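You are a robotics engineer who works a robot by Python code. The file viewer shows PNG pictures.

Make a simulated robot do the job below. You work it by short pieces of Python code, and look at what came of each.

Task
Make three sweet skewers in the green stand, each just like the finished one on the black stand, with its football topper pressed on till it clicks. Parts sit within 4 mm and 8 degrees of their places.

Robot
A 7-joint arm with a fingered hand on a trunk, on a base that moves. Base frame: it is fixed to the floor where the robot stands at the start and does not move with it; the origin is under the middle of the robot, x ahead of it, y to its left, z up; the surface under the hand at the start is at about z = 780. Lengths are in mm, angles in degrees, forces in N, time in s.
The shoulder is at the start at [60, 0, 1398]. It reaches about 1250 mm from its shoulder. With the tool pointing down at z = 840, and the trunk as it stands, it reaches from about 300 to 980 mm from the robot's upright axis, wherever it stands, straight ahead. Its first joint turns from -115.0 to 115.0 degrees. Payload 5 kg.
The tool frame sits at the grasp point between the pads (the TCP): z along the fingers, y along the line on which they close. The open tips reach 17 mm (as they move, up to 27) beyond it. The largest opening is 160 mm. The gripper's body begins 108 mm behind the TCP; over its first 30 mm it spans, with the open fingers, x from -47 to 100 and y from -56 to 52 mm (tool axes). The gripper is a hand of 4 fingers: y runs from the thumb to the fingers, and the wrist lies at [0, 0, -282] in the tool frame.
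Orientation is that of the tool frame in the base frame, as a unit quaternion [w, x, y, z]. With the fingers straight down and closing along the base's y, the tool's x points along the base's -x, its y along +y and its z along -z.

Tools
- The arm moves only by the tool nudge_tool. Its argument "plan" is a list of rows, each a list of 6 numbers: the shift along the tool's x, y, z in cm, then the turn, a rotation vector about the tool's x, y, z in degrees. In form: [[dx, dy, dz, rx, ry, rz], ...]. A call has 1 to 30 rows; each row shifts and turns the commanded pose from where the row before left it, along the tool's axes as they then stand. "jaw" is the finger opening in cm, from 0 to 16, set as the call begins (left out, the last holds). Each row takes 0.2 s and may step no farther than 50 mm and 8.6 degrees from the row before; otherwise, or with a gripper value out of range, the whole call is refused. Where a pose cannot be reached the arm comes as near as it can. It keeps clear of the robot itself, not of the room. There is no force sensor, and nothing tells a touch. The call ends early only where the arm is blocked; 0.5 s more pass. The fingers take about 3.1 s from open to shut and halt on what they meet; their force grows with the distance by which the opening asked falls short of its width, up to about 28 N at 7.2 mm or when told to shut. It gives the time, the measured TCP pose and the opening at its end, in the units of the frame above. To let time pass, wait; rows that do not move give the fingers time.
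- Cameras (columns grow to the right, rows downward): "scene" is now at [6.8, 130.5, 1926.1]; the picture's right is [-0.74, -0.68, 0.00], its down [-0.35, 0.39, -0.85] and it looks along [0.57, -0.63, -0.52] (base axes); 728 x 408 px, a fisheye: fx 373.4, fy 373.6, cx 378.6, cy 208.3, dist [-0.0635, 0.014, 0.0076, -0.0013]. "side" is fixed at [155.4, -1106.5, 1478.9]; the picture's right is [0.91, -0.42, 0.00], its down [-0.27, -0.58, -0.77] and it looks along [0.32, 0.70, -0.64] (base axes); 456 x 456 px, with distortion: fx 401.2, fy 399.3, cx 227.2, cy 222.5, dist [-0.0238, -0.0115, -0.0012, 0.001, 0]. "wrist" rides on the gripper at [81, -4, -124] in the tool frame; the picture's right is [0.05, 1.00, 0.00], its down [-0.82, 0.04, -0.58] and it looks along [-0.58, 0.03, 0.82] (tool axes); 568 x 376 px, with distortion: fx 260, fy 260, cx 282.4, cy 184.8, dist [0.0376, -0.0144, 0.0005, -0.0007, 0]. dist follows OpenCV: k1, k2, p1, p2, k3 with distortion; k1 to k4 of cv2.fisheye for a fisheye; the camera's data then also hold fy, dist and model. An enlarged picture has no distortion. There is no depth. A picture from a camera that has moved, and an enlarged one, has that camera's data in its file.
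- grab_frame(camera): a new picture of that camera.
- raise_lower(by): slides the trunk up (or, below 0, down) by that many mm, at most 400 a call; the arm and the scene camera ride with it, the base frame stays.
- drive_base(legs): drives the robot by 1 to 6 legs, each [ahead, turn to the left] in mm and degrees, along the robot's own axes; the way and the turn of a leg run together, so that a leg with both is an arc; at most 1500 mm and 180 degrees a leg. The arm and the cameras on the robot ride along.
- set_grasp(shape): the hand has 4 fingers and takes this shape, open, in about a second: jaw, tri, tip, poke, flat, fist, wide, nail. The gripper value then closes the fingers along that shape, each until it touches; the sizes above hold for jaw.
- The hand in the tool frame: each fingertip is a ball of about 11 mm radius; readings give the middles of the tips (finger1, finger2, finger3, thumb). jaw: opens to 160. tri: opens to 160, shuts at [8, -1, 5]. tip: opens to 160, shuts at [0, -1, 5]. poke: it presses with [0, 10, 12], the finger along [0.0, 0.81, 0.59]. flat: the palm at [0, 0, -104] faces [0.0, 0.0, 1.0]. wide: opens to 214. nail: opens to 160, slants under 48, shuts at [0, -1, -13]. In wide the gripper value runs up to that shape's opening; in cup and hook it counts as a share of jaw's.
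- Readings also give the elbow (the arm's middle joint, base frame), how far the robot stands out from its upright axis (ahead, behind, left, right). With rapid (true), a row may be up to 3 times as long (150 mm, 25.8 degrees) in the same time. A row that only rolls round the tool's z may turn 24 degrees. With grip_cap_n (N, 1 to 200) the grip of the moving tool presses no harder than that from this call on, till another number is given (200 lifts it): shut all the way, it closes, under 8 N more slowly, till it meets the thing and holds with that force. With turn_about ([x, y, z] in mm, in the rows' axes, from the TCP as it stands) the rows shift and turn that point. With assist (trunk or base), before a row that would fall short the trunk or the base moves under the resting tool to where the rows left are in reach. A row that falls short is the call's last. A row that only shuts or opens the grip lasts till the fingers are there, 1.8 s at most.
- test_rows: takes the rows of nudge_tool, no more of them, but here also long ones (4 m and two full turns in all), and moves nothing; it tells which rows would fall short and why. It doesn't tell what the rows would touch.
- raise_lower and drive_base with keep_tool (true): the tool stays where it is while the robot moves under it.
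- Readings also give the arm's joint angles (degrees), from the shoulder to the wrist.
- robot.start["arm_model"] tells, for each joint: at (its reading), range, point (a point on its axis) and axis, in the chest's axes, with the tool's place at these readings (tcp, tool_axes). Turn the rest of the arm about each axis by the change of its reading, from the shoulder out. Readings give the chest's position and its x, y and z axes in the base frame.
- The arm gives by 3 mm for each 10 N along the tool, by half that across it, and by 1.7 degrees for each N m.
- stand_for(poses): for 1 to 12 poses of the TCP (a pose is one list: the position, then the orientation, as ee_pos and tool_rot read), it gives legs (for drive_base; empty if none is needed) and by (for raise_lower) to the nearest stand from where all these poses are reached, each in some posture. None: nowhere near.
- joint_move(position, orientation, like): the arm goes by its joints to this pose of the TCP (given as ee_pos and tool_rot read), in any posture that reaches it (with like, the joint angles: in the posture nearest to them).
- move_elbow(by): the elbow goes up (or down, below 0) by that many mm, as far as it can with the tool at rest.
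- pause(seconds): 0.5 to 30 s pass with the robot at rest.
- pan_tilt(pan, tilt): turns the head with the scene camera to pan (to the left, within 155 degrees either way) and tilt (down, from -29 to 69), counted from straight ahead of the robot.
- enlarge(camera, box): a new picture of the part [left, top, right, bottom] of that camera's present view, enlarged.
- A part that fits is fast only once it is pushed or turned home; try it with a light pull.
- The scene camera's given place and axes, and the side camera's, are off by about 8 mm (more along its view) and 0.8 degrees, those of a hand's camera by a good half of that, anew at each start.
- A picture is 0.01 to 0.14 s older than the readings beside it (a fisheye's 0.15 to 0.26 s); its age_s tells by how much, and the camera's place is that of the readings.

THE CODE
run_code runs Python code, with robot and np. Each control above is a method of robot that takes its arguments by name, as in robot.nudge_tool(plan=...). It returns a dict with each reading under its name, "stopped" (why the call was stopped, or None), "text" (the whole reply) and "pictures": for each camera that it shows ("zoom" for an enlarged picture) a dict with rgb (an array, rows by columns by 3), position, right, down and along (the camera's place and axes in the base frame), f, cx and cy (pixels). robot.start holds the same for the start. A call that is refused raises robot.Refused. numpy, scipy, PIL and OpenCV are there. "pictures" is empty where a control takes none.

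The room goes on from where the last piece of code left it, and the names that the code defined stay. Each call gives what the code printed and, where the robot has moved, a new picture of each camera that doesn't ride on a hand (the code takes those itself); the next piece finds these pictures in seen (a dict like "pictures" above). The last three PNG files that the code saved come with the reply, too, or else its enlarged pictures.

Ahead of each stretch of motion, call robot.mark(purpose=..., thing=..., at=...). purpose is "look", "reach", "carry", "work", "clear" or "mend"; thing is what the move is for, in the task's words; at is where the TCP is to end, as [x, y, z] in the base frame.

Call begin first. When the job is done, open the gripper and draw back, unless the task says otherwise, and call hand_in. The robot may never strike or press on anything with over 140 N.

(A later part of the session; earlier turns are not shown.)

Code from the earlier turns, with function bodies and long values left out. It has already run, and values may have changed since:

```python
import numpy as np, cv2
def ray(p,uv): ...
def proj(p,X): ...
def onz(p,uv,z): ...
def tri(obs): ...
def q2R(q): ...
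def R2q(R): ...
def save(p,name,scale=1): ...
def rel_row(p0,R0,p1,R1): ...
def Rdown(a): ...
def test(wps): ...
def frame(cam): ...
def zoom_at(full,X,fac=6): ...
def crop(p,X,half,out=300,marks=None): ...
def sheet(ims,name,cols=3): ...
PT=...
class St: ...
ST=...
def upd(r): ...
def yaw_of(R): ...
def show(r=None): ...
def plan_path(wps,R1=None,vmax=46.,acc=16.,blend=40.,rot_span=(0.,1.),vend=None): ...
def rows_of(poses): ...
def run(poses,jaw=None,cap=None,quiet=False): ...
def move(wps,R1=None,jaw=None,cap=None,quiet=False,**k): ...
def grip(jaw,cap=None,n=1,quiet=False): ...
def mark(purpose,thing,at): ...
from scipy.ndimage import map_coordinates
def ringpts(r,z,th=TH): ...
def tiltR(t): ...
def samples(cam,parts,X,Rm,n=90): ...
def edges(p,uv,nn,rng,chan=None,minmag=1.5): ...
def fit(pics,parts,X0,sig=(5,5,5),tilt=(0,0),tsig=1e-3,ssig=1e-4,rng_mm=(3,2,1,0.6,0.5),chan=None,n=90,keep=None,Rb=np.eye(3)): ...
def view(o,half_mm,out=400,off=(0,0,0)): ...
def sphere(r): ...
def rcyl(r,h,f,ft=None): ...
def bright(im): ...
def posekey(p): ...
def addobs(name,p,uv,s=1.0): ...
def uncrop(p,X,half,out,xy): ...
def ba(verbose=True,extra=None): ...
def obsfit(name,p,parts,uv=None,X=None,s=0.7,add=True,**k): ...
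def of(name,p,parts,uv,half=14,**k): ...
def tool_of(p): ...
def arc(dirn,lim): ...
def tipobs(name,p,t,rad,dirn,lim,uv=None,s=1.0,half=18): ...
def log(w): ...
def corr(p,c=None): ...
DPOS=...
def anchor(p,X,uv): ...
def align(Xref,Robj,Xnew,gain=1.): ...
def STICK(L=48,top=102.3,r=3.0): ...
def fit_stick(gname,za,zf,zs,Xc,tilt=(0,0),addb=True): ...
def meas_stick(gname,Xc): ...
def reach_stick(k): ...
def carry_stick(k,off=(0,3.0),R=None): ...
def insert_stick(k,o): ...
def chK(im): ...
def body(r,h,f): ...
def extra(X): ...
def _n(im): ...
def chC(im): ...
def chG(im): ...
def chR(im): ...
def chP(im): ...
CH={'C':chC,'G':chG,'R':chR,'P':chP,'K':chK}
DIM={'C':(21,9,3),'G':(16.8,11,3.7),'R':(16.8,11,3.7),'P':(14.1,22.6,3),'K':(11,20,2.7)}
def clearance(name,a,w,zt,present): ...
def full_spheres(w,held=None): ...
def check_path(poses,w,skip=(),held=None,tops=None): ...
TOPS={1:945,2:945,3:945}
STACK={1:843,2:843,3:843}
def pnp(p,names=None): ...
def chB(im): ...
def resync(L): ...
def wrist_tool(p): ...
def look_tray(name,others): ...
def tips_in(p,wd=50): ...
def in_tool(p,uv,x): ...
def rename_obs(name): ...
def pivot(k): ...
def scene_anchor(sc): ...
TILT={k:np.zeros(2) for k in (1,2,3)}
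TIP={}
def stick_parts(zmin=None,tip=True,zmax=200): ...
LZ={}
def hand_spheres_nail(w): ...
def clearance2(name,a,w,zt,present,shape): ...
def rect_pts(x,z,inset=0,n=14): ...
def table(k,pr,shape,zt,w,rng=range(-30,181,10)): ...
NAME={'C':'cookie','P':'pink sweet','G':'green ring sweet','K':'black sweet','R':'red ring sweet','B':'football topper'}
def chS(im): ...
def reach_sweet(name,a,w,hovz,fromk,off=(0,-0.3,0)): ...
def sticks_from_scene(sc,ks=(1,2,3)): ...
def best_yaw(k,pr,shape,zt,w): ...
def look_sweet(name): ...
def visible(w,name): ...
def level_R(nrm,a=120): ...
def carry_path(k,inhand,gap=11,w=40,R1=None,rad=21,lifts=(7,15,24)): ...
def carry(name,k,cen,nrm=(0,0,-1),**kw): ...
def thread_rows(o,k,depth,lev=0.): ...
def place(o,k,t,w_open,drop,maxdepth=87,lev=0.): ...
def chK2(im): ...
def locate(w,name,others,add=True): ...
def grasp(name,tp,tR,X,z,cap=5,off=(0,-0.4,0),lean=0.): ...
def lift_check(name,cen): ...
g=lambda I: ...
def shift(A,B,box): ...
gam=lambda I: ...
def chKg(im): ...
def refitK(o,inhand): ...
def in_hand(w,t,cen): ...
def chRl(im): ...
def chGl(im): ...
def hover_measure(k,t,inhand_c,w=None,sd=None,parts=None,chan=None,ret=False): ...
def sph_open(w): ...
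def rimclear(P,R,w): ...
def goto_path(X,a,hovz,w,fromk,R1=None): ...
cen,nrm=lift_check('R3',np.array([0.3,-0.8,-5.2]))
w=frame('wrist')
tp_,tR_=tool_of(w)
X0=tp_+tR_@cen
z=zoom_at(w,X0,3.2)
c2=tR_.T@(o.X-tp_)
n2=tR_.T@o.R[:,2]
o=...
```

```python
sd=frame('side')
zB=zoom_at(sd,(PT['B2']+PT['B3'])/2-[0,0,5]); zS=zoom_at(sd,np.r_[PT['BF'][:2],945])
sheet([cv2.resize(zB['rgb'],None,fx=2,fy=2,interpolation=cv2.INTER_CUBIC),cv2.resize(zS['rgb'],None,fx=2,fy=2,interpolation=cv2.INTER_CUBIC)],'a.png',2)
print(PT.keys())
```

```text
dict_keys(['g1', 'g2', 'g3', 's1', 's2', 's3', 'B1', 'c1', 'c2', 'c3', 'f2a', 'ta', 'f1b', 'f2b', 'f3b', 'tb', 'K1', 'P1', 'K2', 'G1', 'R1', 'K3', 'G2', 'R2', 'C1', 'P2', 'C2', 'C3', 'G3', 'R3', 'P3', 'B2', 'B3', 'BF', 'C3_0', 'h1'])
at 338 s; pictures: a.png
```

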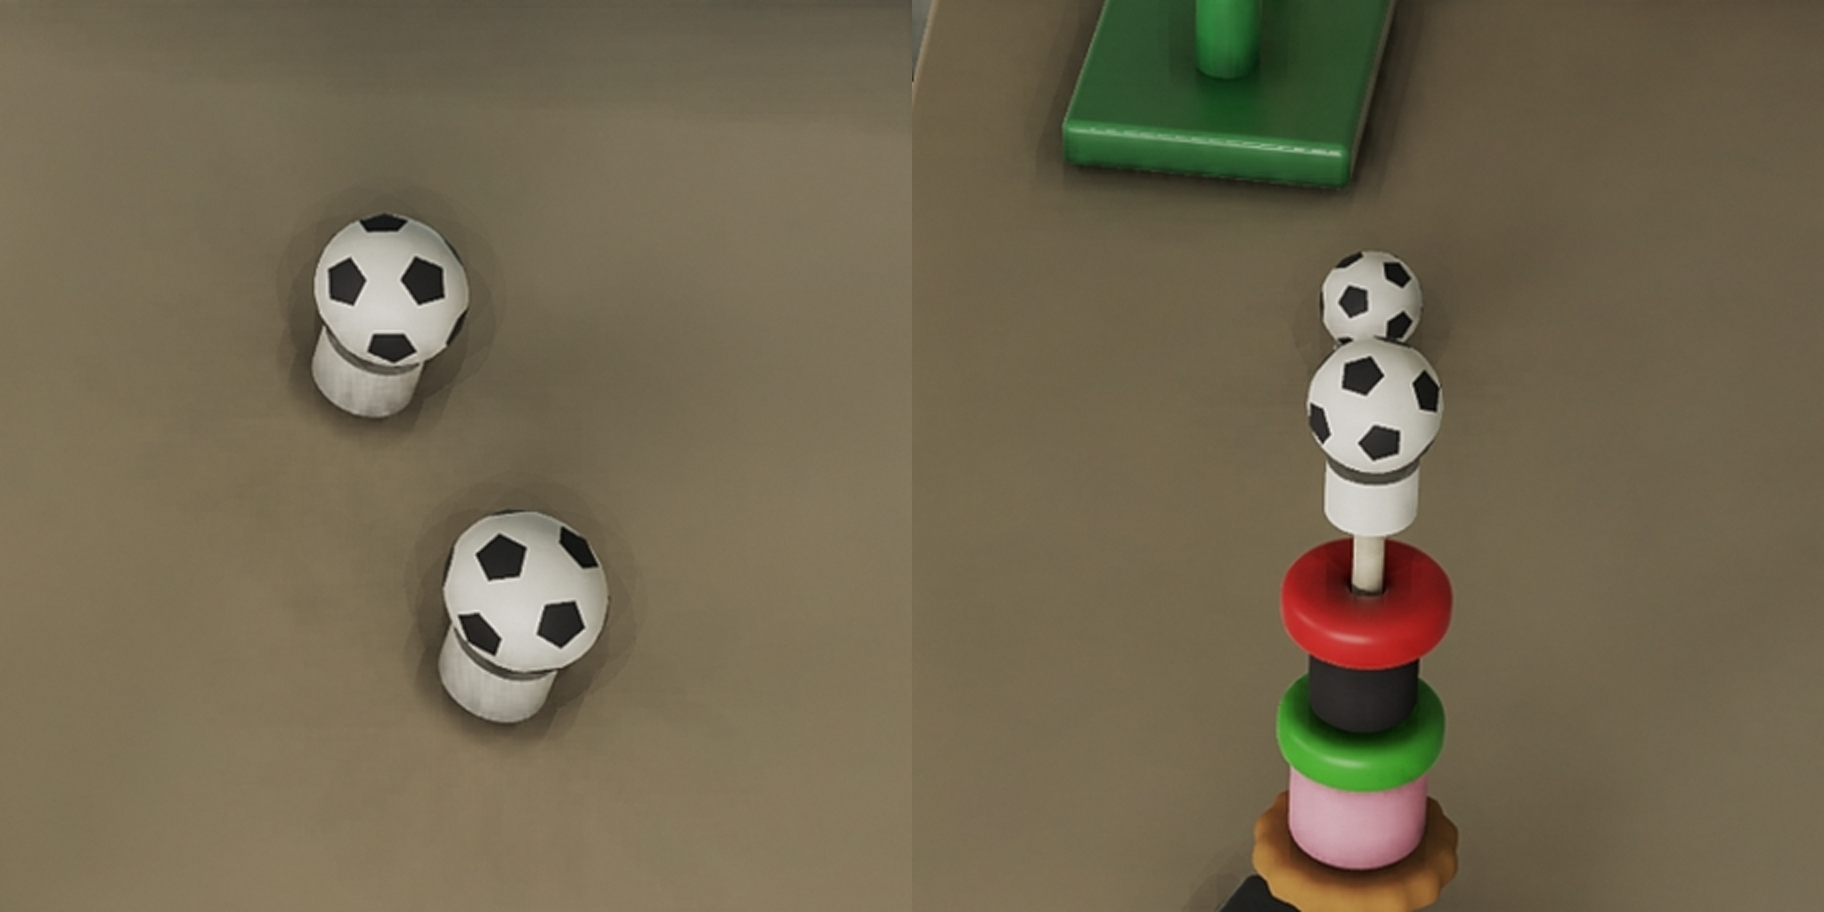

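```python
from scipy.optimize import least_squares
from scipy.spatial import ConvexHull
TD=dict(rb=13.,rn=9.,hb=24.3)
def lum(im): return im.mean(2)
def white(im): return im.min(2)
def top_outline(c,X,R,D,n=70):
    """3D outline points of the topper as camera c sees it, in the topper's own axes; and which part each is of"""
    v=X-c['position']; L=np.linalg.norm(v); v/=L; e1=np.cross(v,[0,0,1.]); e1/=np.linalg.norm(e1); e2=np.cross(v,e1)
    a=np.linspace(0,2*np.pi,n,endpoint=False); s=D['rb']/L
    Pb=(-v*s+np.sqrt(1-s*s)*(np.outer(np.cos(a),e1)+np.outer(np.sin(a),e2)))@R      # unit vectors
    Nb=(np.outer(np.cos(a),e1)+np.outer(np.sin(a),e2))
    cl=R.T@(c['position']-X); ph=np.arctan2(cl[1],cl[0]); da=np.arccos(D['rn']/np.hypot(*cl[:2]))
    b=np.linspace(ph-da,ph+da,n//2); Pn=[[np.cos(t),np.sin(t),-1] for t in b]; 
    for t in (ph-da,ph+da): Pn+=[[np.cos(t),np.sin(t),-f] for f in np.linspace(0.55,0.96,n//7)]
    return Pb,np.array(Pn)
def top_pts(Pb,Pn,D): return np.vstack([Pb*D['rb'],Pn*[D['rn'],D['rn'],D['hb']]])
def tfit(pics,X0,sig=(3,3,3),tilt=(0,0),tsig=3,chan=white,rng=(2.5,1.5,1,.7,.6),free=False,minc=12,drop=None):
    chans=chan if isinstance(chan,(list,tuple)) else [chan]*len(pics)
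    cs=[corr(p) for p in pics]; G=[cv2.GaussianBlur(ch(p['rgb'].astype(np.float32)).astype(np.float32),(0,0),0.8) for p,ch in zip(pics,chans)]
    p0=np.r_[X0,tilt,TD['rb'],TD['rn'],TD['hb']]; S=np.r_[sig,tsig,tsig,[1.,1.,2.] if free else [1e-4]*3]; p=p0.copy()
    DD=lambda p: dict(rb=p[5],rn=p[6],hb=p[7])
    for rg in rng:
        obs=[]; X=p[:3]; R=tiltR(p[3:5]); D=DD(p); marks=[]
        for i,(c,g) in enumerate(zip(cs,G)):
            Pb,Pn=top_outline(c,X,R,D); P=top_pts(Pb,Pn,D); uv=proj(c,X+P@R.T); nb=len(Pb); ppm=c['f']/((X-c['position'])@c['along'])
            hb=uv[:nb].astype(np.float32); full=np.array([[D['rn']*np.cos(t),D['rn']*np.sin(t),z] for t in np.linspace(0,6.283,60) for z in (-D['hb'],-9)])
            hn=cv2.convexHull(proj(c,X+full@R.T).astype(np.float32))
            cb=proj(c,X); N=np.zeros_like(uv); N[:nb]=uv[:nb]-cb
            m=len(Pn)-2*(70//7); t=np.gradient(uv[nb:nb+m],axis=0); N[nb:nb+m]=np.c_[t[:,1],-t[:,0]]
            ax=proj(c,X+R@[0,0,-D['hb']])-cb; N[nb+m:]=[ax[1],-ax[0]]
            cn=proj(c,X+R@[0,0,-D['hb']*0.75]); N/=np.linalg.norm(N,axis=1)[:,None]; N[nb:]*=np.sign(((uv[nb:]-cn)*N[nb:]).sum(1))[:,None]
            ok=np.array([cv2.pointPolygonTest(hn,tuple(map(float,q)),True)<-1.0*ppm for q in uv[:nb]]+[cv2.pointPolygonTest(hb,tuple(map(float,q)),True)<-2.2*ppm for q in uv[nb:]])
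            if drop: ok&=~drop(i,X+P@R.T,uv)
            ss=np.arange(-rg*ppm,rg*ppm+.01,.25); Q=uv[:,None]+ss[None,:,None]*N[:,None]
            smp=lambda d: map_coordinates(g,[Q[...,1]+d*N[:,None,1],Q[...,0]+d*N[:,None,0]],order=1,mode='nearest')
            dg=smp(-1)-smp(1); j=dg.argmax(1); ok&=(dg.max(1)>minc)&(j>0)&(j<len(ss)-1)
            E=uv+ss[j][:,None]*N; obs.append((c,Pb,Pn,ok,E,N,ppm))
        def res(p,split=False):
            R=tiltR(p[3:5]); out=[(((proj(c,p[:3]+top_pts(Pb,Pn,DD(p))@R.T)-E)*N).sum(1)/ppm)[ok] for c,Pb,Pn,ok,E,N,ppm in obs]
            if split: return out
            r=np.concatenate(out)/0.12; r=np.sign(r)*np.sqrt(2*np.log1p(r*r/2))
            return np.r_[r/2.0,(p-p0)/S]
        p=least_squares(res,p,x_scale=np.minimum(S,1)).x
    o=type('O',(),{})(); o.X=p[:3]; o.tilt=p[3:5]; o.R=tiltR(o.tilt); o.D=DD(p); rr=res(p,True)
    o.stat=[(int((np.abs(r)<.25).sum()),len(r),round(float(np.median(np.abs(r))),2) if len(r) else 0) for r in rr]; o.obs=obs; o.pics=pics; o.p=p; o.low=o.X+o.R@[0,0,-o.D['hb']]
    return o
def tview(o,half=32,out=500,off=(0,0,-10)):
    ims=[]
    for pic,(c,Pb,Pn,ok,E,N,ppm) in zip(o.pics,o.obs):
        uv=proj(c,o.X+top_pts(Pb,Pn,o.D)@o.R.T); c0=proj(c,o.X+np.array(off,float)); s=out/(2*half*ppm)
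        M=np.array([[s,0,out/2-s*c0[0]],[0,s,out/2-s*c0[1]]]); im=cv2.warpAffine(pic['rgb'],M,(out,out),flags=cv2.INTER_CUBIC)
        r=np.abs(((uv-E)*N).sum(1))/ppm
        for q,k_,e in zip(uv,ok,r):
            if k_: cv2.circle(im,(int(round(q[0]*s+M[0,2])),int(round(q[1]*s+M[1,2]))),1,(0,255,255) if e<.25 else (255,0,255),-1)
        ims.append(im)
    return ims
ims=[]
for k in ('B2','B3'):
    o=tfit([zB],PT[k],sig=(2,2,.01),tsig=.01,free=True); print(k,o.X,o.D,o.stat); ims+=tview(o)
o=tfit([zS],np.r_[PT['BF'][:2],957.6],sig=(1,1,2),tsig=1.,free=True); print('sample',o.X,o.tilt,o.D,o.stat,PT['BF']); ims+=tview(o); oS=o
sheet(ims,'a.png',3)
```

```text
B2 [ 608.1  -744.82  805.22] {'rb': np.float64(12.892071434299288), 'rn': np.float64(8.907439167031233), 'hb': np.float64(24.71742778912508)} [(78, 84, 0.06)]
B3 [ 589.6  -804.22  805.21] {'rb': np.float64(12.94261131399845), 'rn': np.float64(8.892371296568177), 'hb': np.float64(24.783450510851537)} [(81, 89, 0.07)]
sample [ 509.3  -438.42  957.38] [-0.07 -0.33] {'rb': np.float64(13.04249023893175), 'rn': np.float64(8.978078355215484), 'hb': np.float64(24.352175315713914)} [(79, 91, 0.09)] [ 509.24 -438.34  957.72]
at 338 s; pictures: a.png
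```

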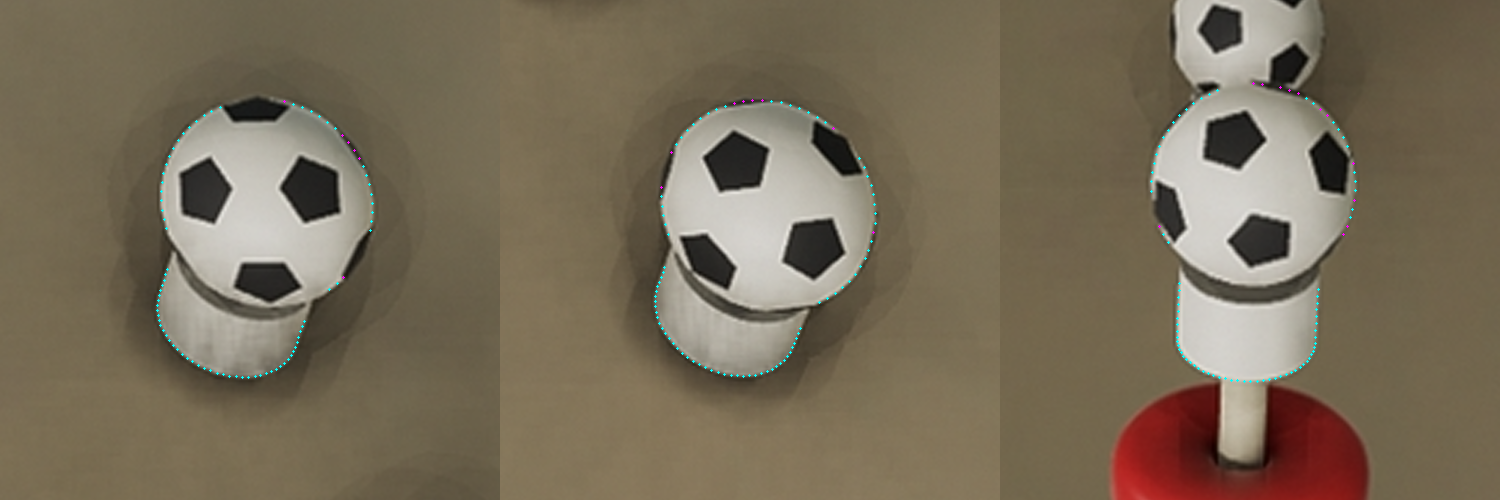

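```python
TD=dict(rb=12.95,rn=8.95,hb=24.5)
zS2=zoom_at(sd,np.r_[PT['BF'][:2],905])
oS=tfit([zS2],np.r_[PT['BF'][:2],957.6],sig=(.3,.3,2),tsig=.01); print('ball',oS.X,oS.stat)
ims=tview(oS,32,400)
for t,ch in (('R',chRl),('G',chGl),('P',CH['P'])):
    o=fit([zS2],body(*DIM[t]),np.r_[oS.X[:2],LZ[t]],sig=(.5,.5,2),chan=ch,n=160,rng_mm=(2,1.2,.8,.6)); print(t,o.X,oS.X[2]-o.X[2],o.stat); ims+=view(o,32,400)
for k in (1,2,3):
    z=zoom_at(sd,np.r_[PT['g%d'%k][:2],910]); Xi=pivot(k)+tiltR(TILT[k])@[0,0,LZ['R']-pivot(k)[2]]
    o=fit([z],body(*DIM['R']),Xi,sig=(.5,.5,2),tilt=TILT[k],chan=chRl,n=160,rng_mm=(2,1.2,.8,.6)); print(k,o.X,o.stat); ims+=view(o,32,400)
sheet(ims,'a.png',4)
for n in ('c1','c2','c3','f2a','ta','f1b','f2b','f3b','tb','h1','s1'): print(n,PT[n])
print(NAME)
```

```text
ball [ 509.28 -438.39  957.66] [(79, 92, 0.08)]
R [ 509.02 -438.9   910.88] 46.784725906788594 [(155, 160, 0.31)]
G [ 509.14 -438.74  879.55] 78.11731667136291 [(125, 160, 0.28)]
P [ 509.13 -438.61  861.83] 95.83734218289362 [(69, 160, 0.46)]
1 [655.69 -59.78 909.  ] [(153, 160, 0.33)]
2 [699.88   3.29 909.49] [(136, 160, 0.3)]
3 [740.01  63.34 909.59] [(144, 160, 0.23)]
c1 [815.37 -14.63 842.94]
c2 [851.64 -31.62 842.97]
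c3 [887.79 -48.76 842.97]
f2a [831.02  10.34 971.58]
ta [805.42 -44.07 973.72]
f1b [ 578.34  143.15 1012.62]
f2b [ 608.54  143.37 1012.69]
f3b [ 638.68  143.68 1012.85]
tb [ 610.72  -39.43 1014.27]
h1 [815.47 -14.06 821.5 ]
s1 [815.15 -14.54 945.04]
{'C': 'cookie', 'P': 'pink sweet', 'G': 'green ring sweet', 'K': 'black sweet', 'R': 'red ring sweet', 'B': 'football topper'}
at 338 s; pictures: a.png
```

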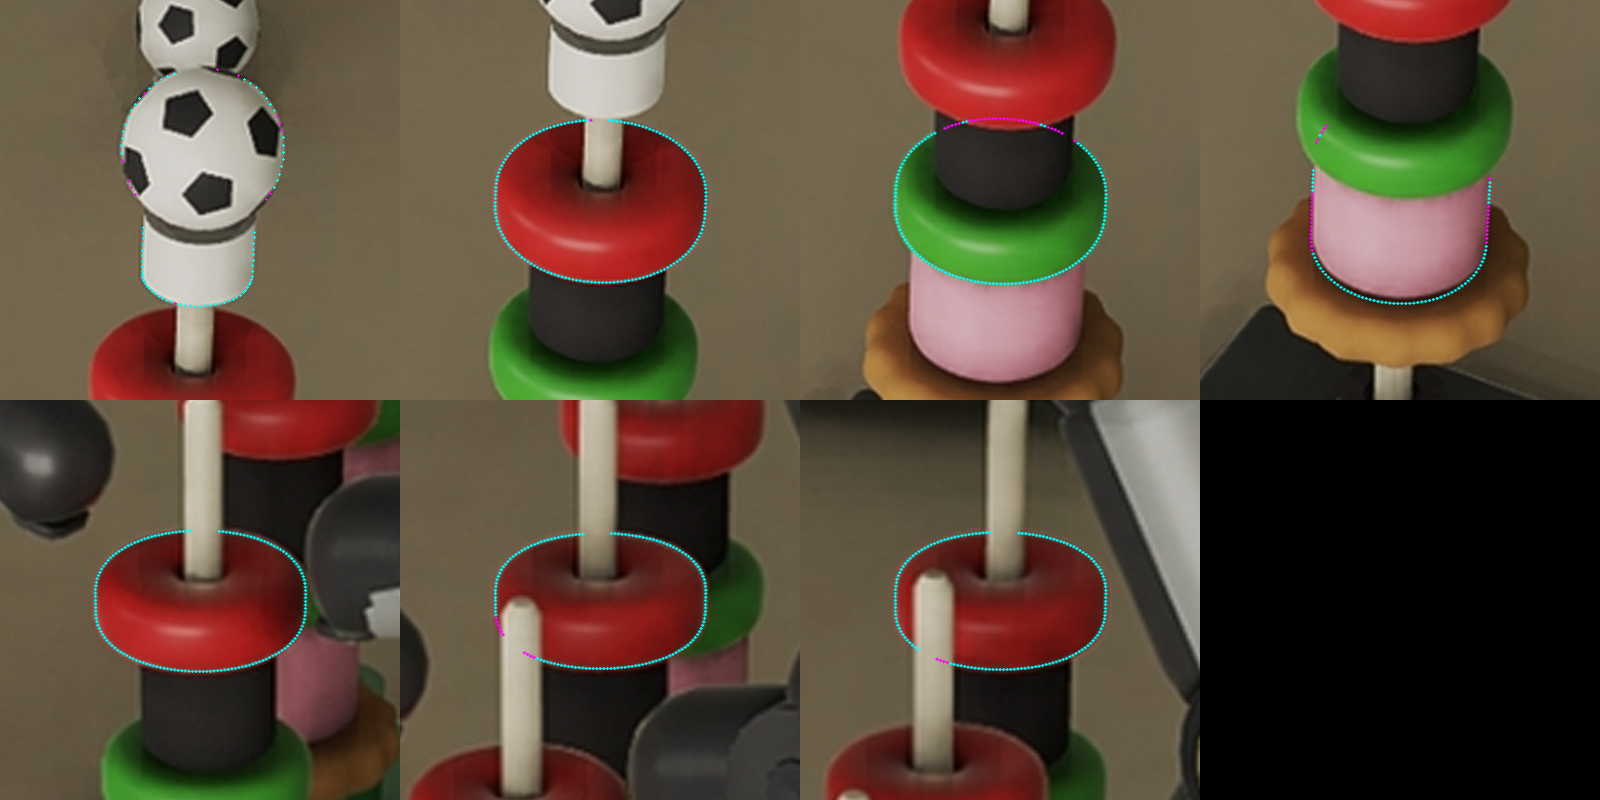

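```python
sc=frame('scene'); 
e1=np.array([-0.453,-0.891]); e2=np.array([0.891,-0.453])
z1=zoom_at(sd,np.array([700,-620,830.]),2.5); z2=zoom_at(sc,np.array([700,-620,830.]),3.5)
def grid(z,hs=(780.7,),s=2):
    im=cv2.resize(z['rgb'],None,fx=s,fy=s,interpolation=cv2.INTER_CUBIC)
    for x in range(0,im.shape[1],100): cv2.line(im,(x,0),(x,8),(255,255,0),1); cv2.putText(im,str(x),(x+2,20),0,.4,(255,255,0))
    for y in range(0,im.shape[0],100): cv2.line(im,(0,y),(8,y),(255,255,0),1); cv2.putText(im,str(y),(10,y+4),0,.4,(255,255,0))
    return im
sheet([grid(z1)],'a.png'); sheet([grid(z2)],'b.png')
```

```text
at 338 s; pictures: a.png, b.png
```

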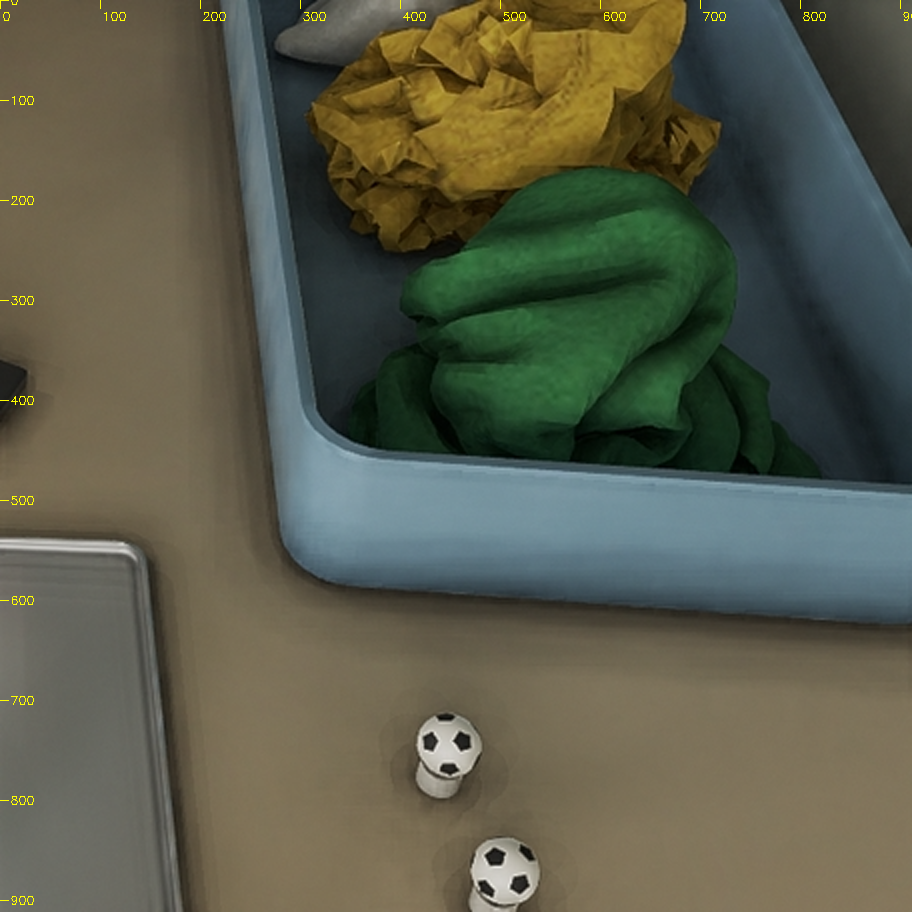

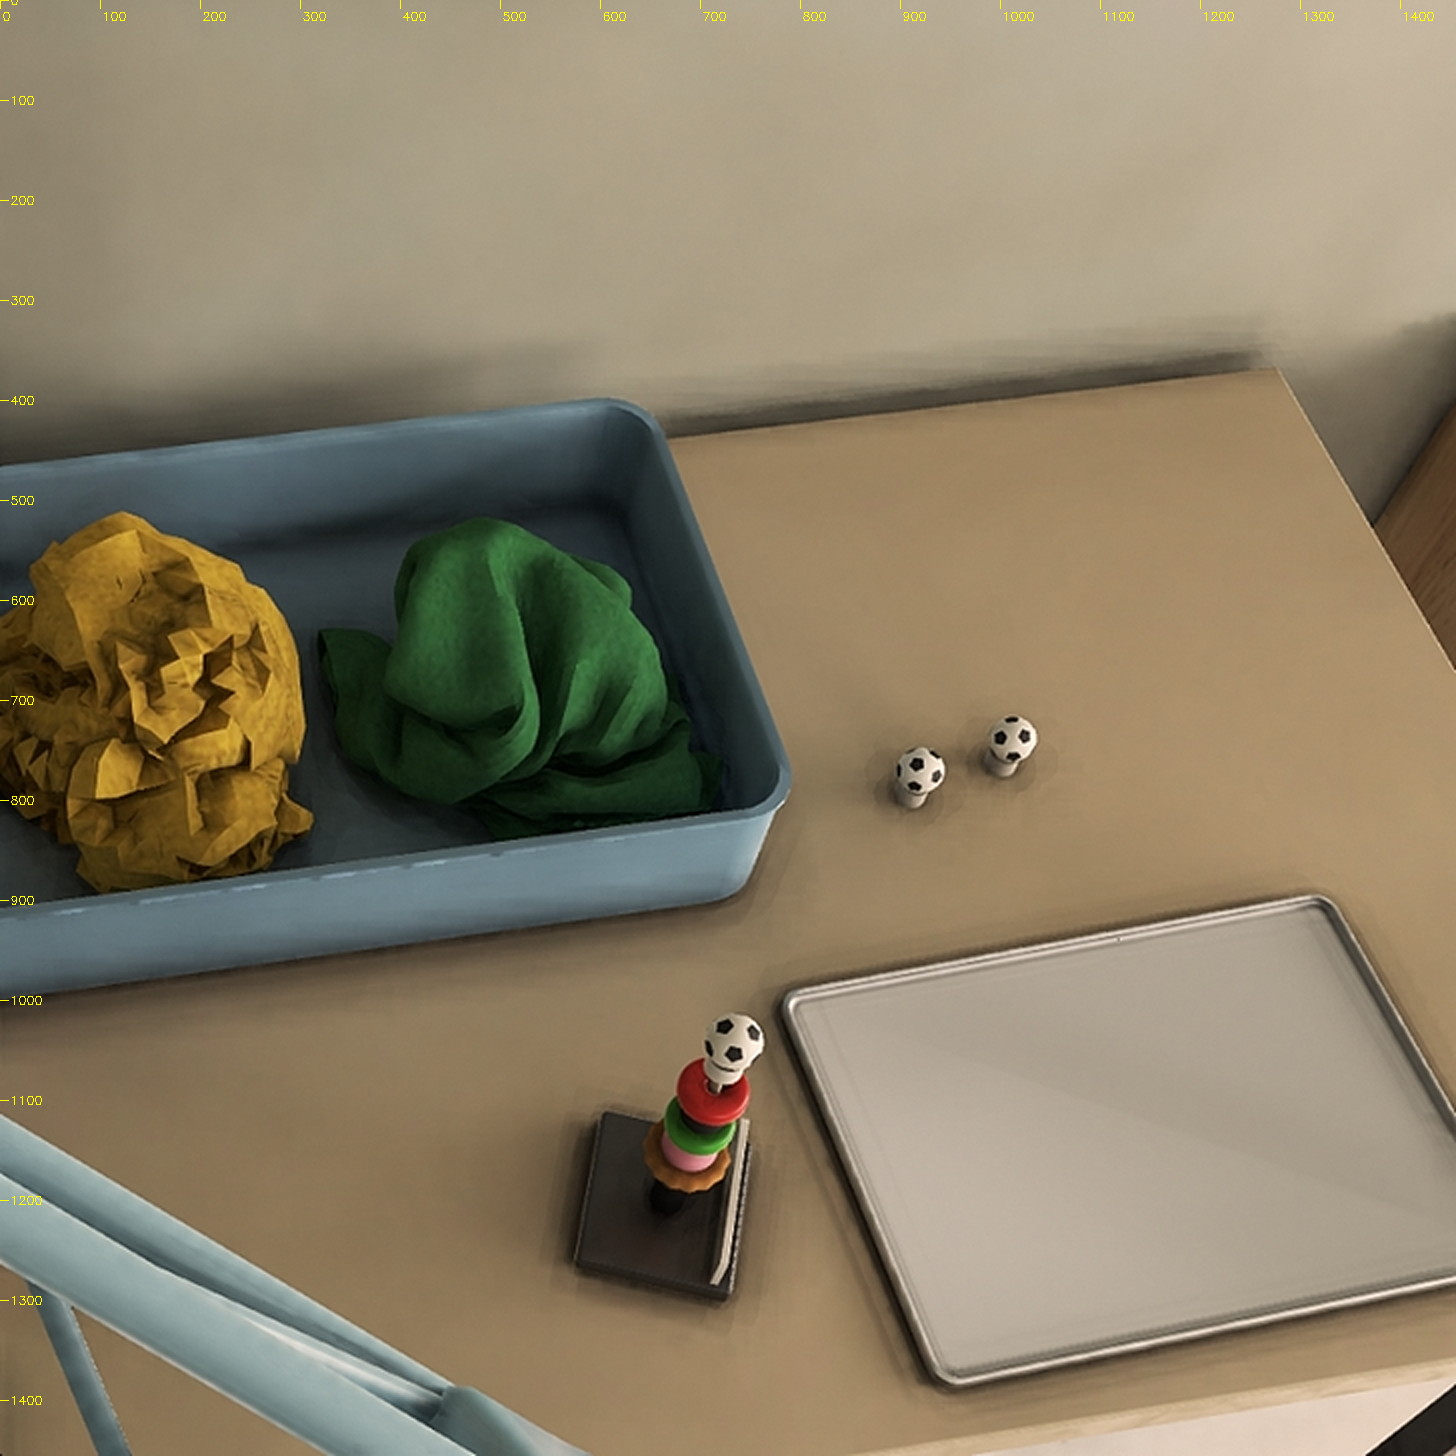

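```python
def onz(z,uv,h):
    c=corr(z); d=ray(c,np.array(uv,float)/2); return c['position']+d*(h-c['position'][2])/d[2]
Ab=[onz(z1,p,781)[:2] for p in ((400,591),(880,623))]; Lb=[onz(z2,p,781)[:2] for p in ((30,993),(690,902))]
print('end wall bottom',Ab,'long wall bottom',Lb)
for h in (850,860,870,880):
    print(h,[onz(z1,p,h)[:2].round() for p in ((400,460),(880,491))],[onz(z2,p,h)[:2].round() for p in ((30,907),(700,821))],[onz(z2,p,h)[:2].round() for p in ((680,470),(780,735))],[onz(z1,p,h)[:2].round() for p in ((250,60),(300,380))])
```

```text
end wall bottom [array([ 659.95, -649.56]), array([ 852.63, -757.18])] long wall bottom [array([ 821.94, -261.  ]), array([ 635.52, -590.  ])]
850 [array([ 659., -630.]), array([ 845., -734.])] [array([ 829., -270.]), array([ 646., -589.])] [array([ 835., -768.]), array([ 659., -667.])] [array([ 784., -318.]), array([ 649., -565.])]
860 [array([ 651., -637.]), array([ 834., -740.])] [array([ 824., -267.]), array([ 642., -582.])] [array([ 830., -759.]), array([ 655., -659.])] [array([ 774., -331.]), array([ 641., -574.])]
870 [array([ 643., -645.]), array([ 823., -746.])] [array([ 818., -263.]), array([ 638., -575.])] [array([ 824., -751.]), array([ 651., -652.])] [array([ 764., -343.]), array([ 633., -582.])]
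880 [array([ 635., -652.]), array([ 812., -752.])] [array([ 813., -259.]), array([ 635., -569.])] [array([ 819., -742.]), array([ 648., -644.])] [array([ 754., -356.]), array([ 625., -591.])]
at 338 s; pictures: none, as the robot has not moved
```

```python
BIN=dict(c=np.array([615.,-625.]),u=np.array([0.873,-0.488]),v=np.array([0.490,0.872]),top=875)
def check_path(poses,w,skip=(),held=None,tops=None,extra=()):
    S=full_spheres(w,held); best={}
    obst=[('sample',PT['BF'][:2],21,972),('bstand',PT['BF'][:2],58,830)]+[(k,PT[k][:2],13,818.2) for k in extra]
    for k in (1,2,3):
        if k not in skip: obst+=[('stick%d'%k,PT['g%d'%k][:2],7 if TOPS[k]<950 else 17,(tops or TOPS)[k]),('stack%d'%k,PT['g%d'%k][:2],24,STACK[k])]
    pr=(ST.cp,ST.cR)
    for p,R in poses:
        for f in (0.25,0.5,0.75,1):
            q=pr[0]+(p-pr[0])*f; C=q+S[:,:3]@R.T; rad=S[:,3]
            if held is not None: C=np.vstack([C,q+[0,0,-held[1]+held[0]*0.5]]); rad=np.r_[rad,held[0]*1.1]
            for k,c,r,top in obst:
                d=(np.hypot(np.maximum(np.linalg.norm(C[:,:2]-c,axis=1)-r,0),np.maximum(C[:,2]-top,0))-rad).min()
                best[k]=min(best.get(k,1e9),round(d))
            a=(C[:,:2]-BIN['c'])@BIN['u']; b=(C[:,:2]-BIN['c'])@BIN['v']
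            d=(np.sqrt(np.minimum(a,0)**2+(np.minimum(b,0)+np.maximum(b-640,0))**2+np.maximum(C[:,2]-BIN['top']-np.where((a>30)&(b>30),40,0),0)**2)-rad).min(); best['bin']=min(best.get('bin',1e9),round(d))
        pr=(p,R)
    return best
u=PT['B1'][:2]-ST.cp[:2]; u/=np.linalg.norm(u)
mid=np.r_[ST.cp[:2]+u*45,1000]
p1=plan_path([np.r_[ST.cp[:2],1000],mid],Rdown(123),blend=[38],vmax=40,acc=14,vend=12,rot_span=(0.3,1.0))
print(len(p1),[np.round(p) for p,R in p1],check_path(p1,40,skip=(1,)))
keep=(ST.cp,ST.cR); ST.cp,ST.cR=p1[-1]
hov=np.r_[(PT['B1']-Rdown(130)@np.array([0,-0.5,0]))[:2],840]
p2=plan_path([np.r_[hov[:2],1000],hov],Rdown(130),blend=[85],vmax=30,acc=10,vend=8,rot_span=(0,0.7))
print(len(p2),[np.round(p) for p,R in p2],check_path(p2,150),check_path(p2,38))
ST.cp,ST.cR=keep
```

```text
6 [array([655., -59., 924.]), array([655., -59., 946.]), array([655., -61., 976.]), array([652., -77., 996.]), array([ 650.,  -95., 1000.]), array([ 648., -104., 1000.])] {'sample': 293, 'bstand': 323, 'stick2': 49, 'stack2': 34, 'stick3': 87, 'stack3': 80, 'bin': 187}
10 [array([ 647., -114., 1000.]), array([ 643., -133.,  999.]), array([ 639., -161.,  991.]), array([ 635., -184.,  973.]), array([ 633., -197.,  947.]), array([ 633., -200.,  917.]), array([ 633., -201.,  888.]), array([ 633., -201.,  864.]), array([ 633., -201.,  848.]), array([ 633., -201.,  840.])] {'sample': 149, 'bstand': 170, 'stick1': 58, 'stack1': 41, 'stick2': 91, 'stack2': 101, 'stick3': 139, 'stack3': 140, 'bin': 64} {'sample': 149, 'bstand': 170, 'stick1': 58, 'stack1': 41, 'stick2': 91, 'stack2': 101, 'stick3': 139, 'stack3': 140, 'bin': 114}
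at 338 s; pictures: none, as the robot has not moved
```

```python
mark('clear',NAME['R'],mid); run(p1)
mark('reach',NAME['B'],hov); r=robot.set_grasp(shape='tip'); print(r['fingertips'],r['gripper_width'],r['ee_pos'])
run(p2,jaw=38)
def look_top(X0,sig=(4,4,1),tsig=.01,w=None):
    w=w or frame('wrist'); DPOS.pop(posekey(w),None); tp_,tR_=tool_of(w); z=zoom_at(w,X0-[0,0,8],3.2)
    o=tfit([z],X0,sig=sig,tsig=tsig,rng=(4,2.5,1.5,1,.7,.6)); c=tR_.T@(o.X-tp_)
    print('ball',o.X,'in tool',c,'axis in tool',tR_.T@o.R[:,2],o.stat,'read-cmd',tp_-ST.cp); o.c=c; o.tR=tR_; o.z=z; o.w=w
    sheet(tview(o,36,600),'b.png'); return o
o=look_top(PT['B1'])
sc=frame('scene'); keepT=(dict(TIP),dict(TILT),ST.zc)
```

```text
t 339.6 ee [ 649.2 -103.4  999.8] err [ 1.05  0.41 -0.2 ] rot err [-0.22 -0.07  0.24] yaw 123.2 w 40.1 stop None
   tips [[29.9, 123.3, -12.4], [0.2, 31.1, -10.5], [-30.6, 124.6, -13.6], [0.0, -34.5, -14.0]] j [-67.7, 50.5, -34.7, 128.6, -102.9, -26.5, -14.4] chest [120.2, -43.2, 1397.8]
[[29.9, 123.3, -12.4], [0.2, 88.2, 7.6], [-30.6, 124.6, -13.6], [0.0, -89.1, 5.6]] 158.0 [648.3, -103.0, 998.7]
t 343.1 ee [ 634.1 -201.3  840.3] err [ 1.47 -0.78  0.3 ] rot err [-0.33  0.24 -0.12] yaw 129.9 w 40.2 stop None
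   tips [[29.9, 123.3, -12.4], [0.1, 27.4, 6.0], [-30.6, 124.6, -13.6], [-0.4, -36.4, 4.7]] j [-49.8, 68.5, -25.6, 119.9, -76.1, -24.2, -54.7] chest [120.2, -42.6, 1397.7]
ball [ 632.6  -202.26  804.48] in tool [ 0.24  0.63 34.39] axis in tool [ 0.01  0.   -1.  ] [(59, 65, 0.05)] read-cmd [ 0.72 -1.96 -1.13]
at 343 s; pictures: scene, side, b.png
```

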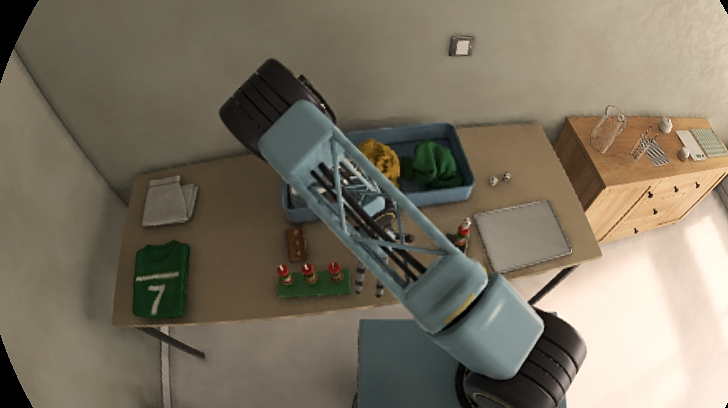

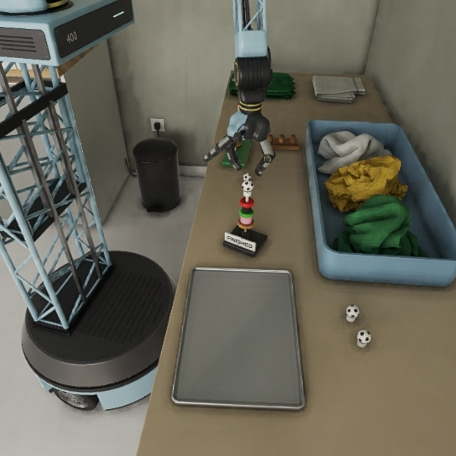

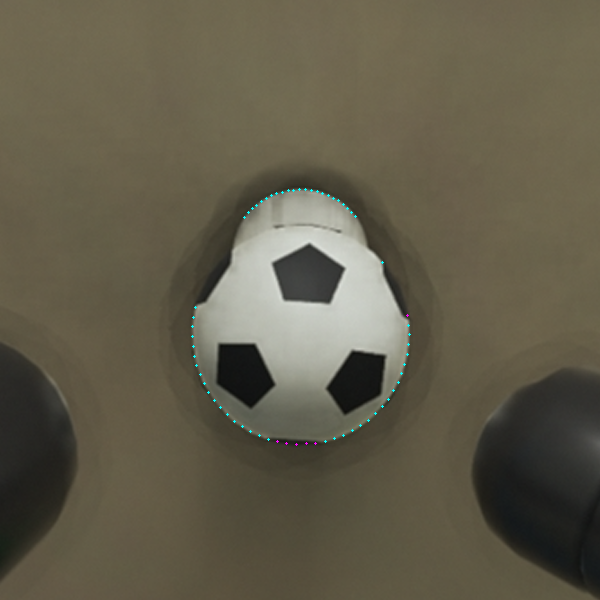

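```python
w=frame('wrist'); tp_,tR_=tool_of(w); z=zoom_at(w,tp_+tR_@[0,0,10],2.6); im=cv2.resize(z['rgb'],None,fx=2,fy=2,interpolation=cv2.INTER_CUBIC); c=corr(z)
for P,r_ in (([0,29.5,6],11),([0,-31.5,4.3],13)):
    Xc=tp_+tR_@np.array(P,float); Pb,_=top_outline(c,Xc,np.eye(3),dict(rb=r_,rn=9,hb=20))
    for q in proj(c,Xc+Pb*r_): cv2.circle(im,(int(q[0]*2),int(q[1]*2)),1,(0,255,255),-1)
sheet([im],'a.png')
sheet(sticks_from_scene(sc),'c.png')
```

```text
stick 1 tilt [-0.96  0.94] tip [655.61 -59.74 944.85] [(71, 71, 0.17)]
stick 2 tilt [-0.16  2.  ] tip [699.46   4.96 944.85] [(69, 69, 0.13)]
stick 3 tilt [-0.67  0.46] tip [740.27  63.48 944.92] [(70, 70, 0.25)]
at 343 s; pictures: a.png, c.png
```

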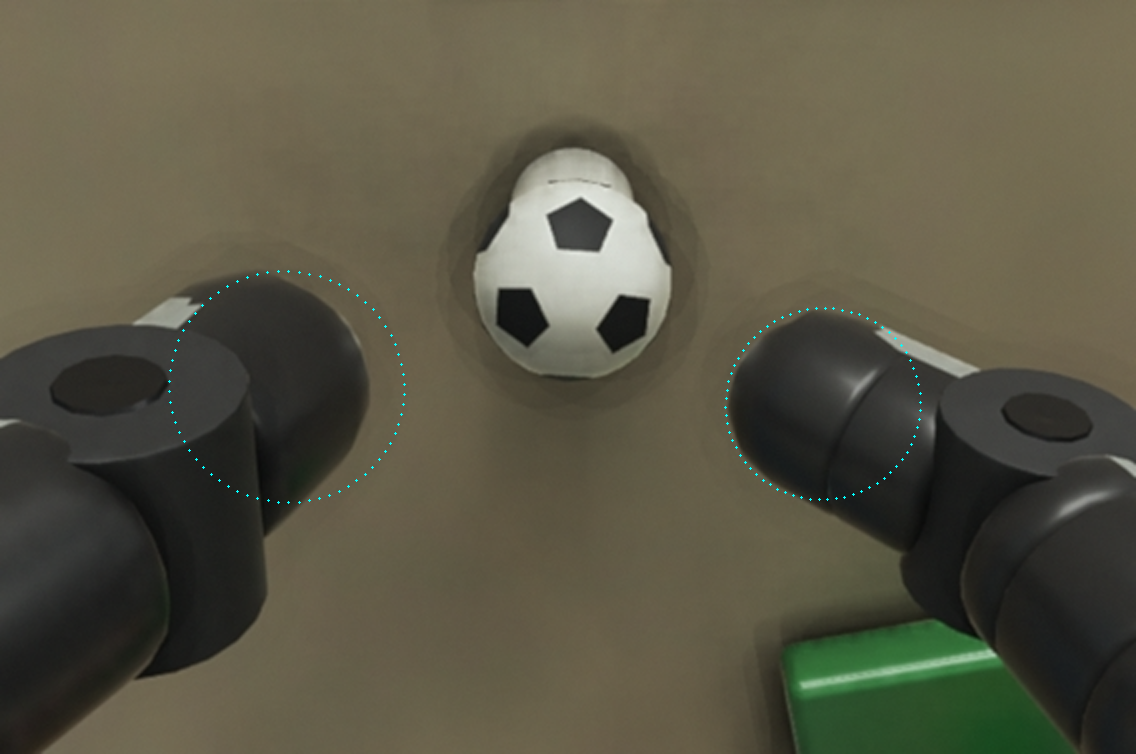

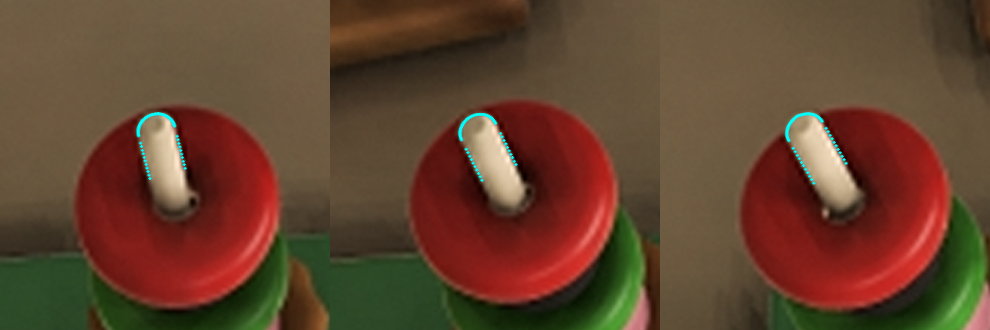

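```python
def descend_top(o,want=(0,-0.7,7.0)):
    d=o.tR@(o.c-np.array(want)); tgt=ST.cp+d; mark('reach',NAME['B'],tgt)
    run([(ST.cp+[d[0]*min(1,f*2),d[1]*min(1,f*2),d[2]*f],ST.cR) for f in (0.2,0.5,0.75,0.92,1)])
def pads_view(o):
    tp_,tR_=tool_of(o.w); im=tview(o,40,700,off=(0,0,-4))[0]; sheet([im],'b.png')
descend_top(o)
w=frame('wrist'); tp_,tR_=tool_of(w); o=look_top(tp_+tR_@np.array([0,-0.7,7.]),sig=(3,3,1.5),w=w); pads_view(o)
```

```text
t 344.6 ee [ 632.3 -201.1  811.4] err [ 0.83 -1.36 -1.21] rot err [-0.16  0.43  0.13] yaw 130.1 w 38.4 stop None
   tips [[29.7, 122.3, -11.5], [0.0, 28.7, 5.8], [-29.9, 122.7, -12.6], [-0.4, -32.1, 3.5]] j [-49.8, 71.9, -25.1, 117.9, -72.7, -24.7, -57.3] chest [120.4, -42.8, 1397.7]
ball [ 633.45 -200.68  804.73] in tool [-0.27 -0.45  6.79] axis in tool [ 0.01  0.   -1.  ] [(70, 70, 0.03)] read-cmd [ 1.53 -0.77 -1.09]
at 345 s; pictures: scene, side, b.png
```

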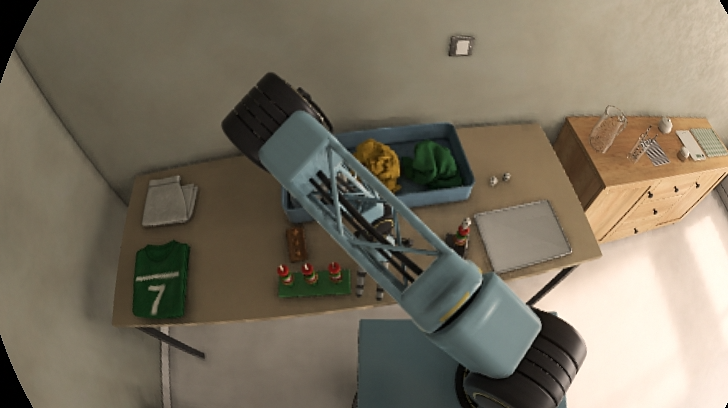

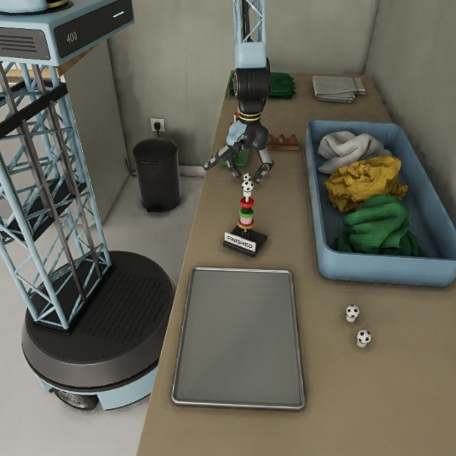

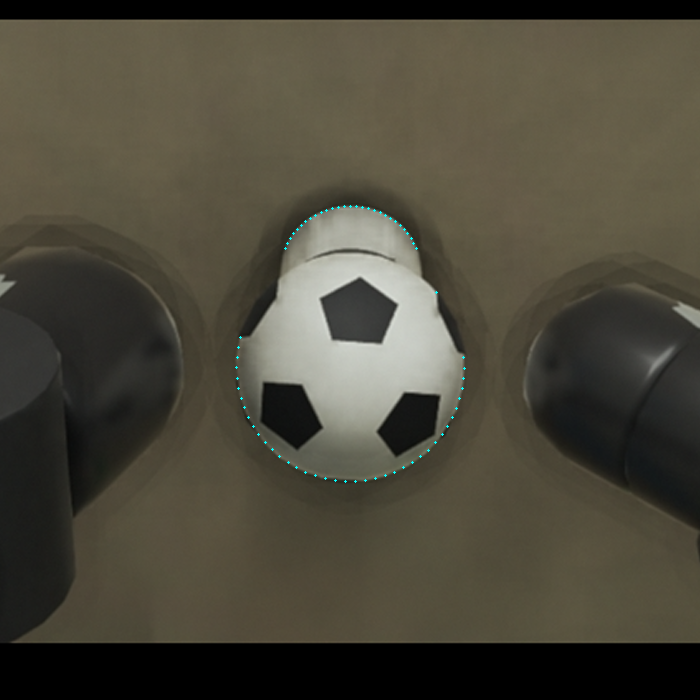

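```python
grip(0,cap=7,n=2)
def held_top(c0,sig=(2,2,1.5),tsig=8):
    w=frame('wrist'); DPOS.pop(posekey(w),None); tp_,tR_=tool_of(w); return look_top(tp_+tR_@np.array(c0,float),sig=sig,tsig=tsig,w=w)
o=held_top(o.c); pads_view(o)
```

```text
t 346.3 ee [ 632.2 -200.8  811.6] err [ 0.73 -1.06 -1.01] rot err [-0.23  0.28  0.13] yaw 130.1 w 22.1 stop None
   tips [[30.8, 109.1, -1.5], [-0.2, 20.3, 6.0], [-30.0, 107.7, -2.1], [-0.2, -24.7, 4.4]] j [-49.8, 71.9, -25.1, 118.0, -72.6, -24.7, -57.3] chest [120.3, -42.7, 1397.7]
ball [ 634.55 -199.21  802.83] in tool [-1.92 -0.16  8.79] axis in tool [-0.03  0.   -1.  ] [(58, 67, 0.06)] read-cmd [ 1.57 -0.57 -0.98]
at 346 s; pictures: scene, side, b.png
```

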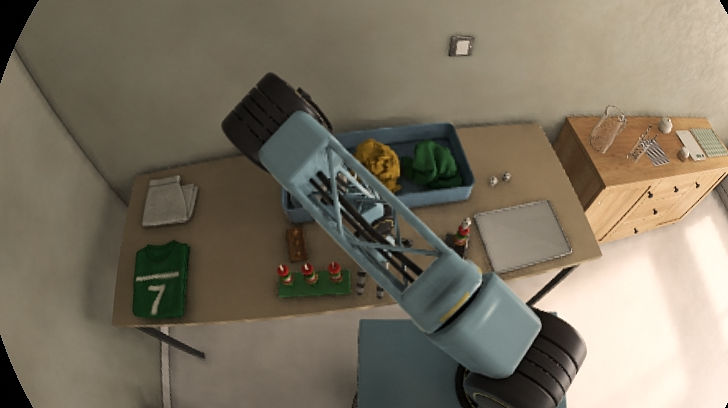

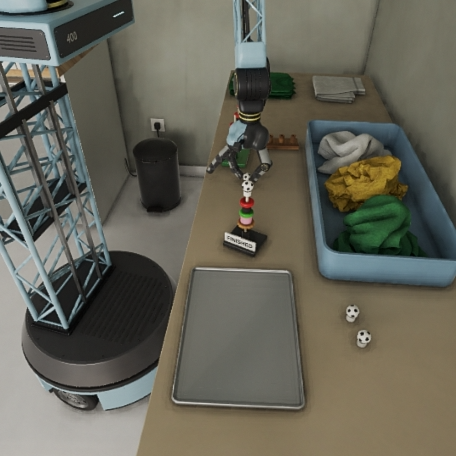

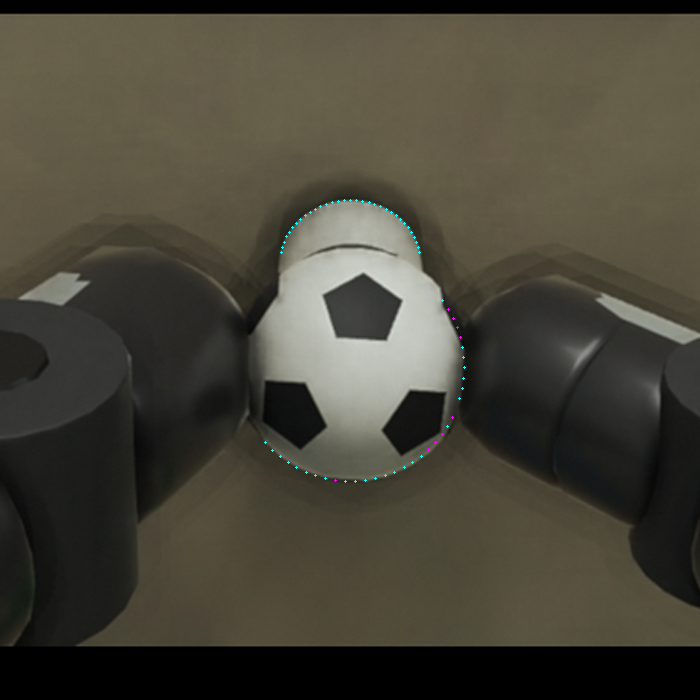

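```python
mark('carry',NAME['B'],ST.cp+[0,0,24])
run([(ST.cp+[0,0,z],ST.cR) for z in (0,0.5,6,15,24)],jaw=0,cap=28)
o=held_top([-0.3,-0.2,6.8],sig=(2,2,.4)); pads_view(o)
```

```text
t 347.7 ee [ 633.2 -199.7  835.5] err [ 1.73  0.04 -1.11] rot err [-0.23  0.28  0.24] yaw 130.2 w 20.9 stop None
   tips [[30.1, 95.1, 3.6], [0.2, 19.7, 5.1], [-30.1, 93.9, 5.4], [0.7, -20.9, 3.4]] j [-49.7, 68.9, -25.2, 119.7, -75.4, -24.0, -55.8] chest [120.2, -42.6, 1397.7]
ball [ 633.66 -200.76  827.86] in tool [-0.35 -0.66  6.88] axis in tool [ 0.01 -0.03 -1.  ] [(49, 54, 0.03)] read-cmd [ 1.52 -0.72 -1.86]
at 348 s; pictures: scene, side, b.png
```

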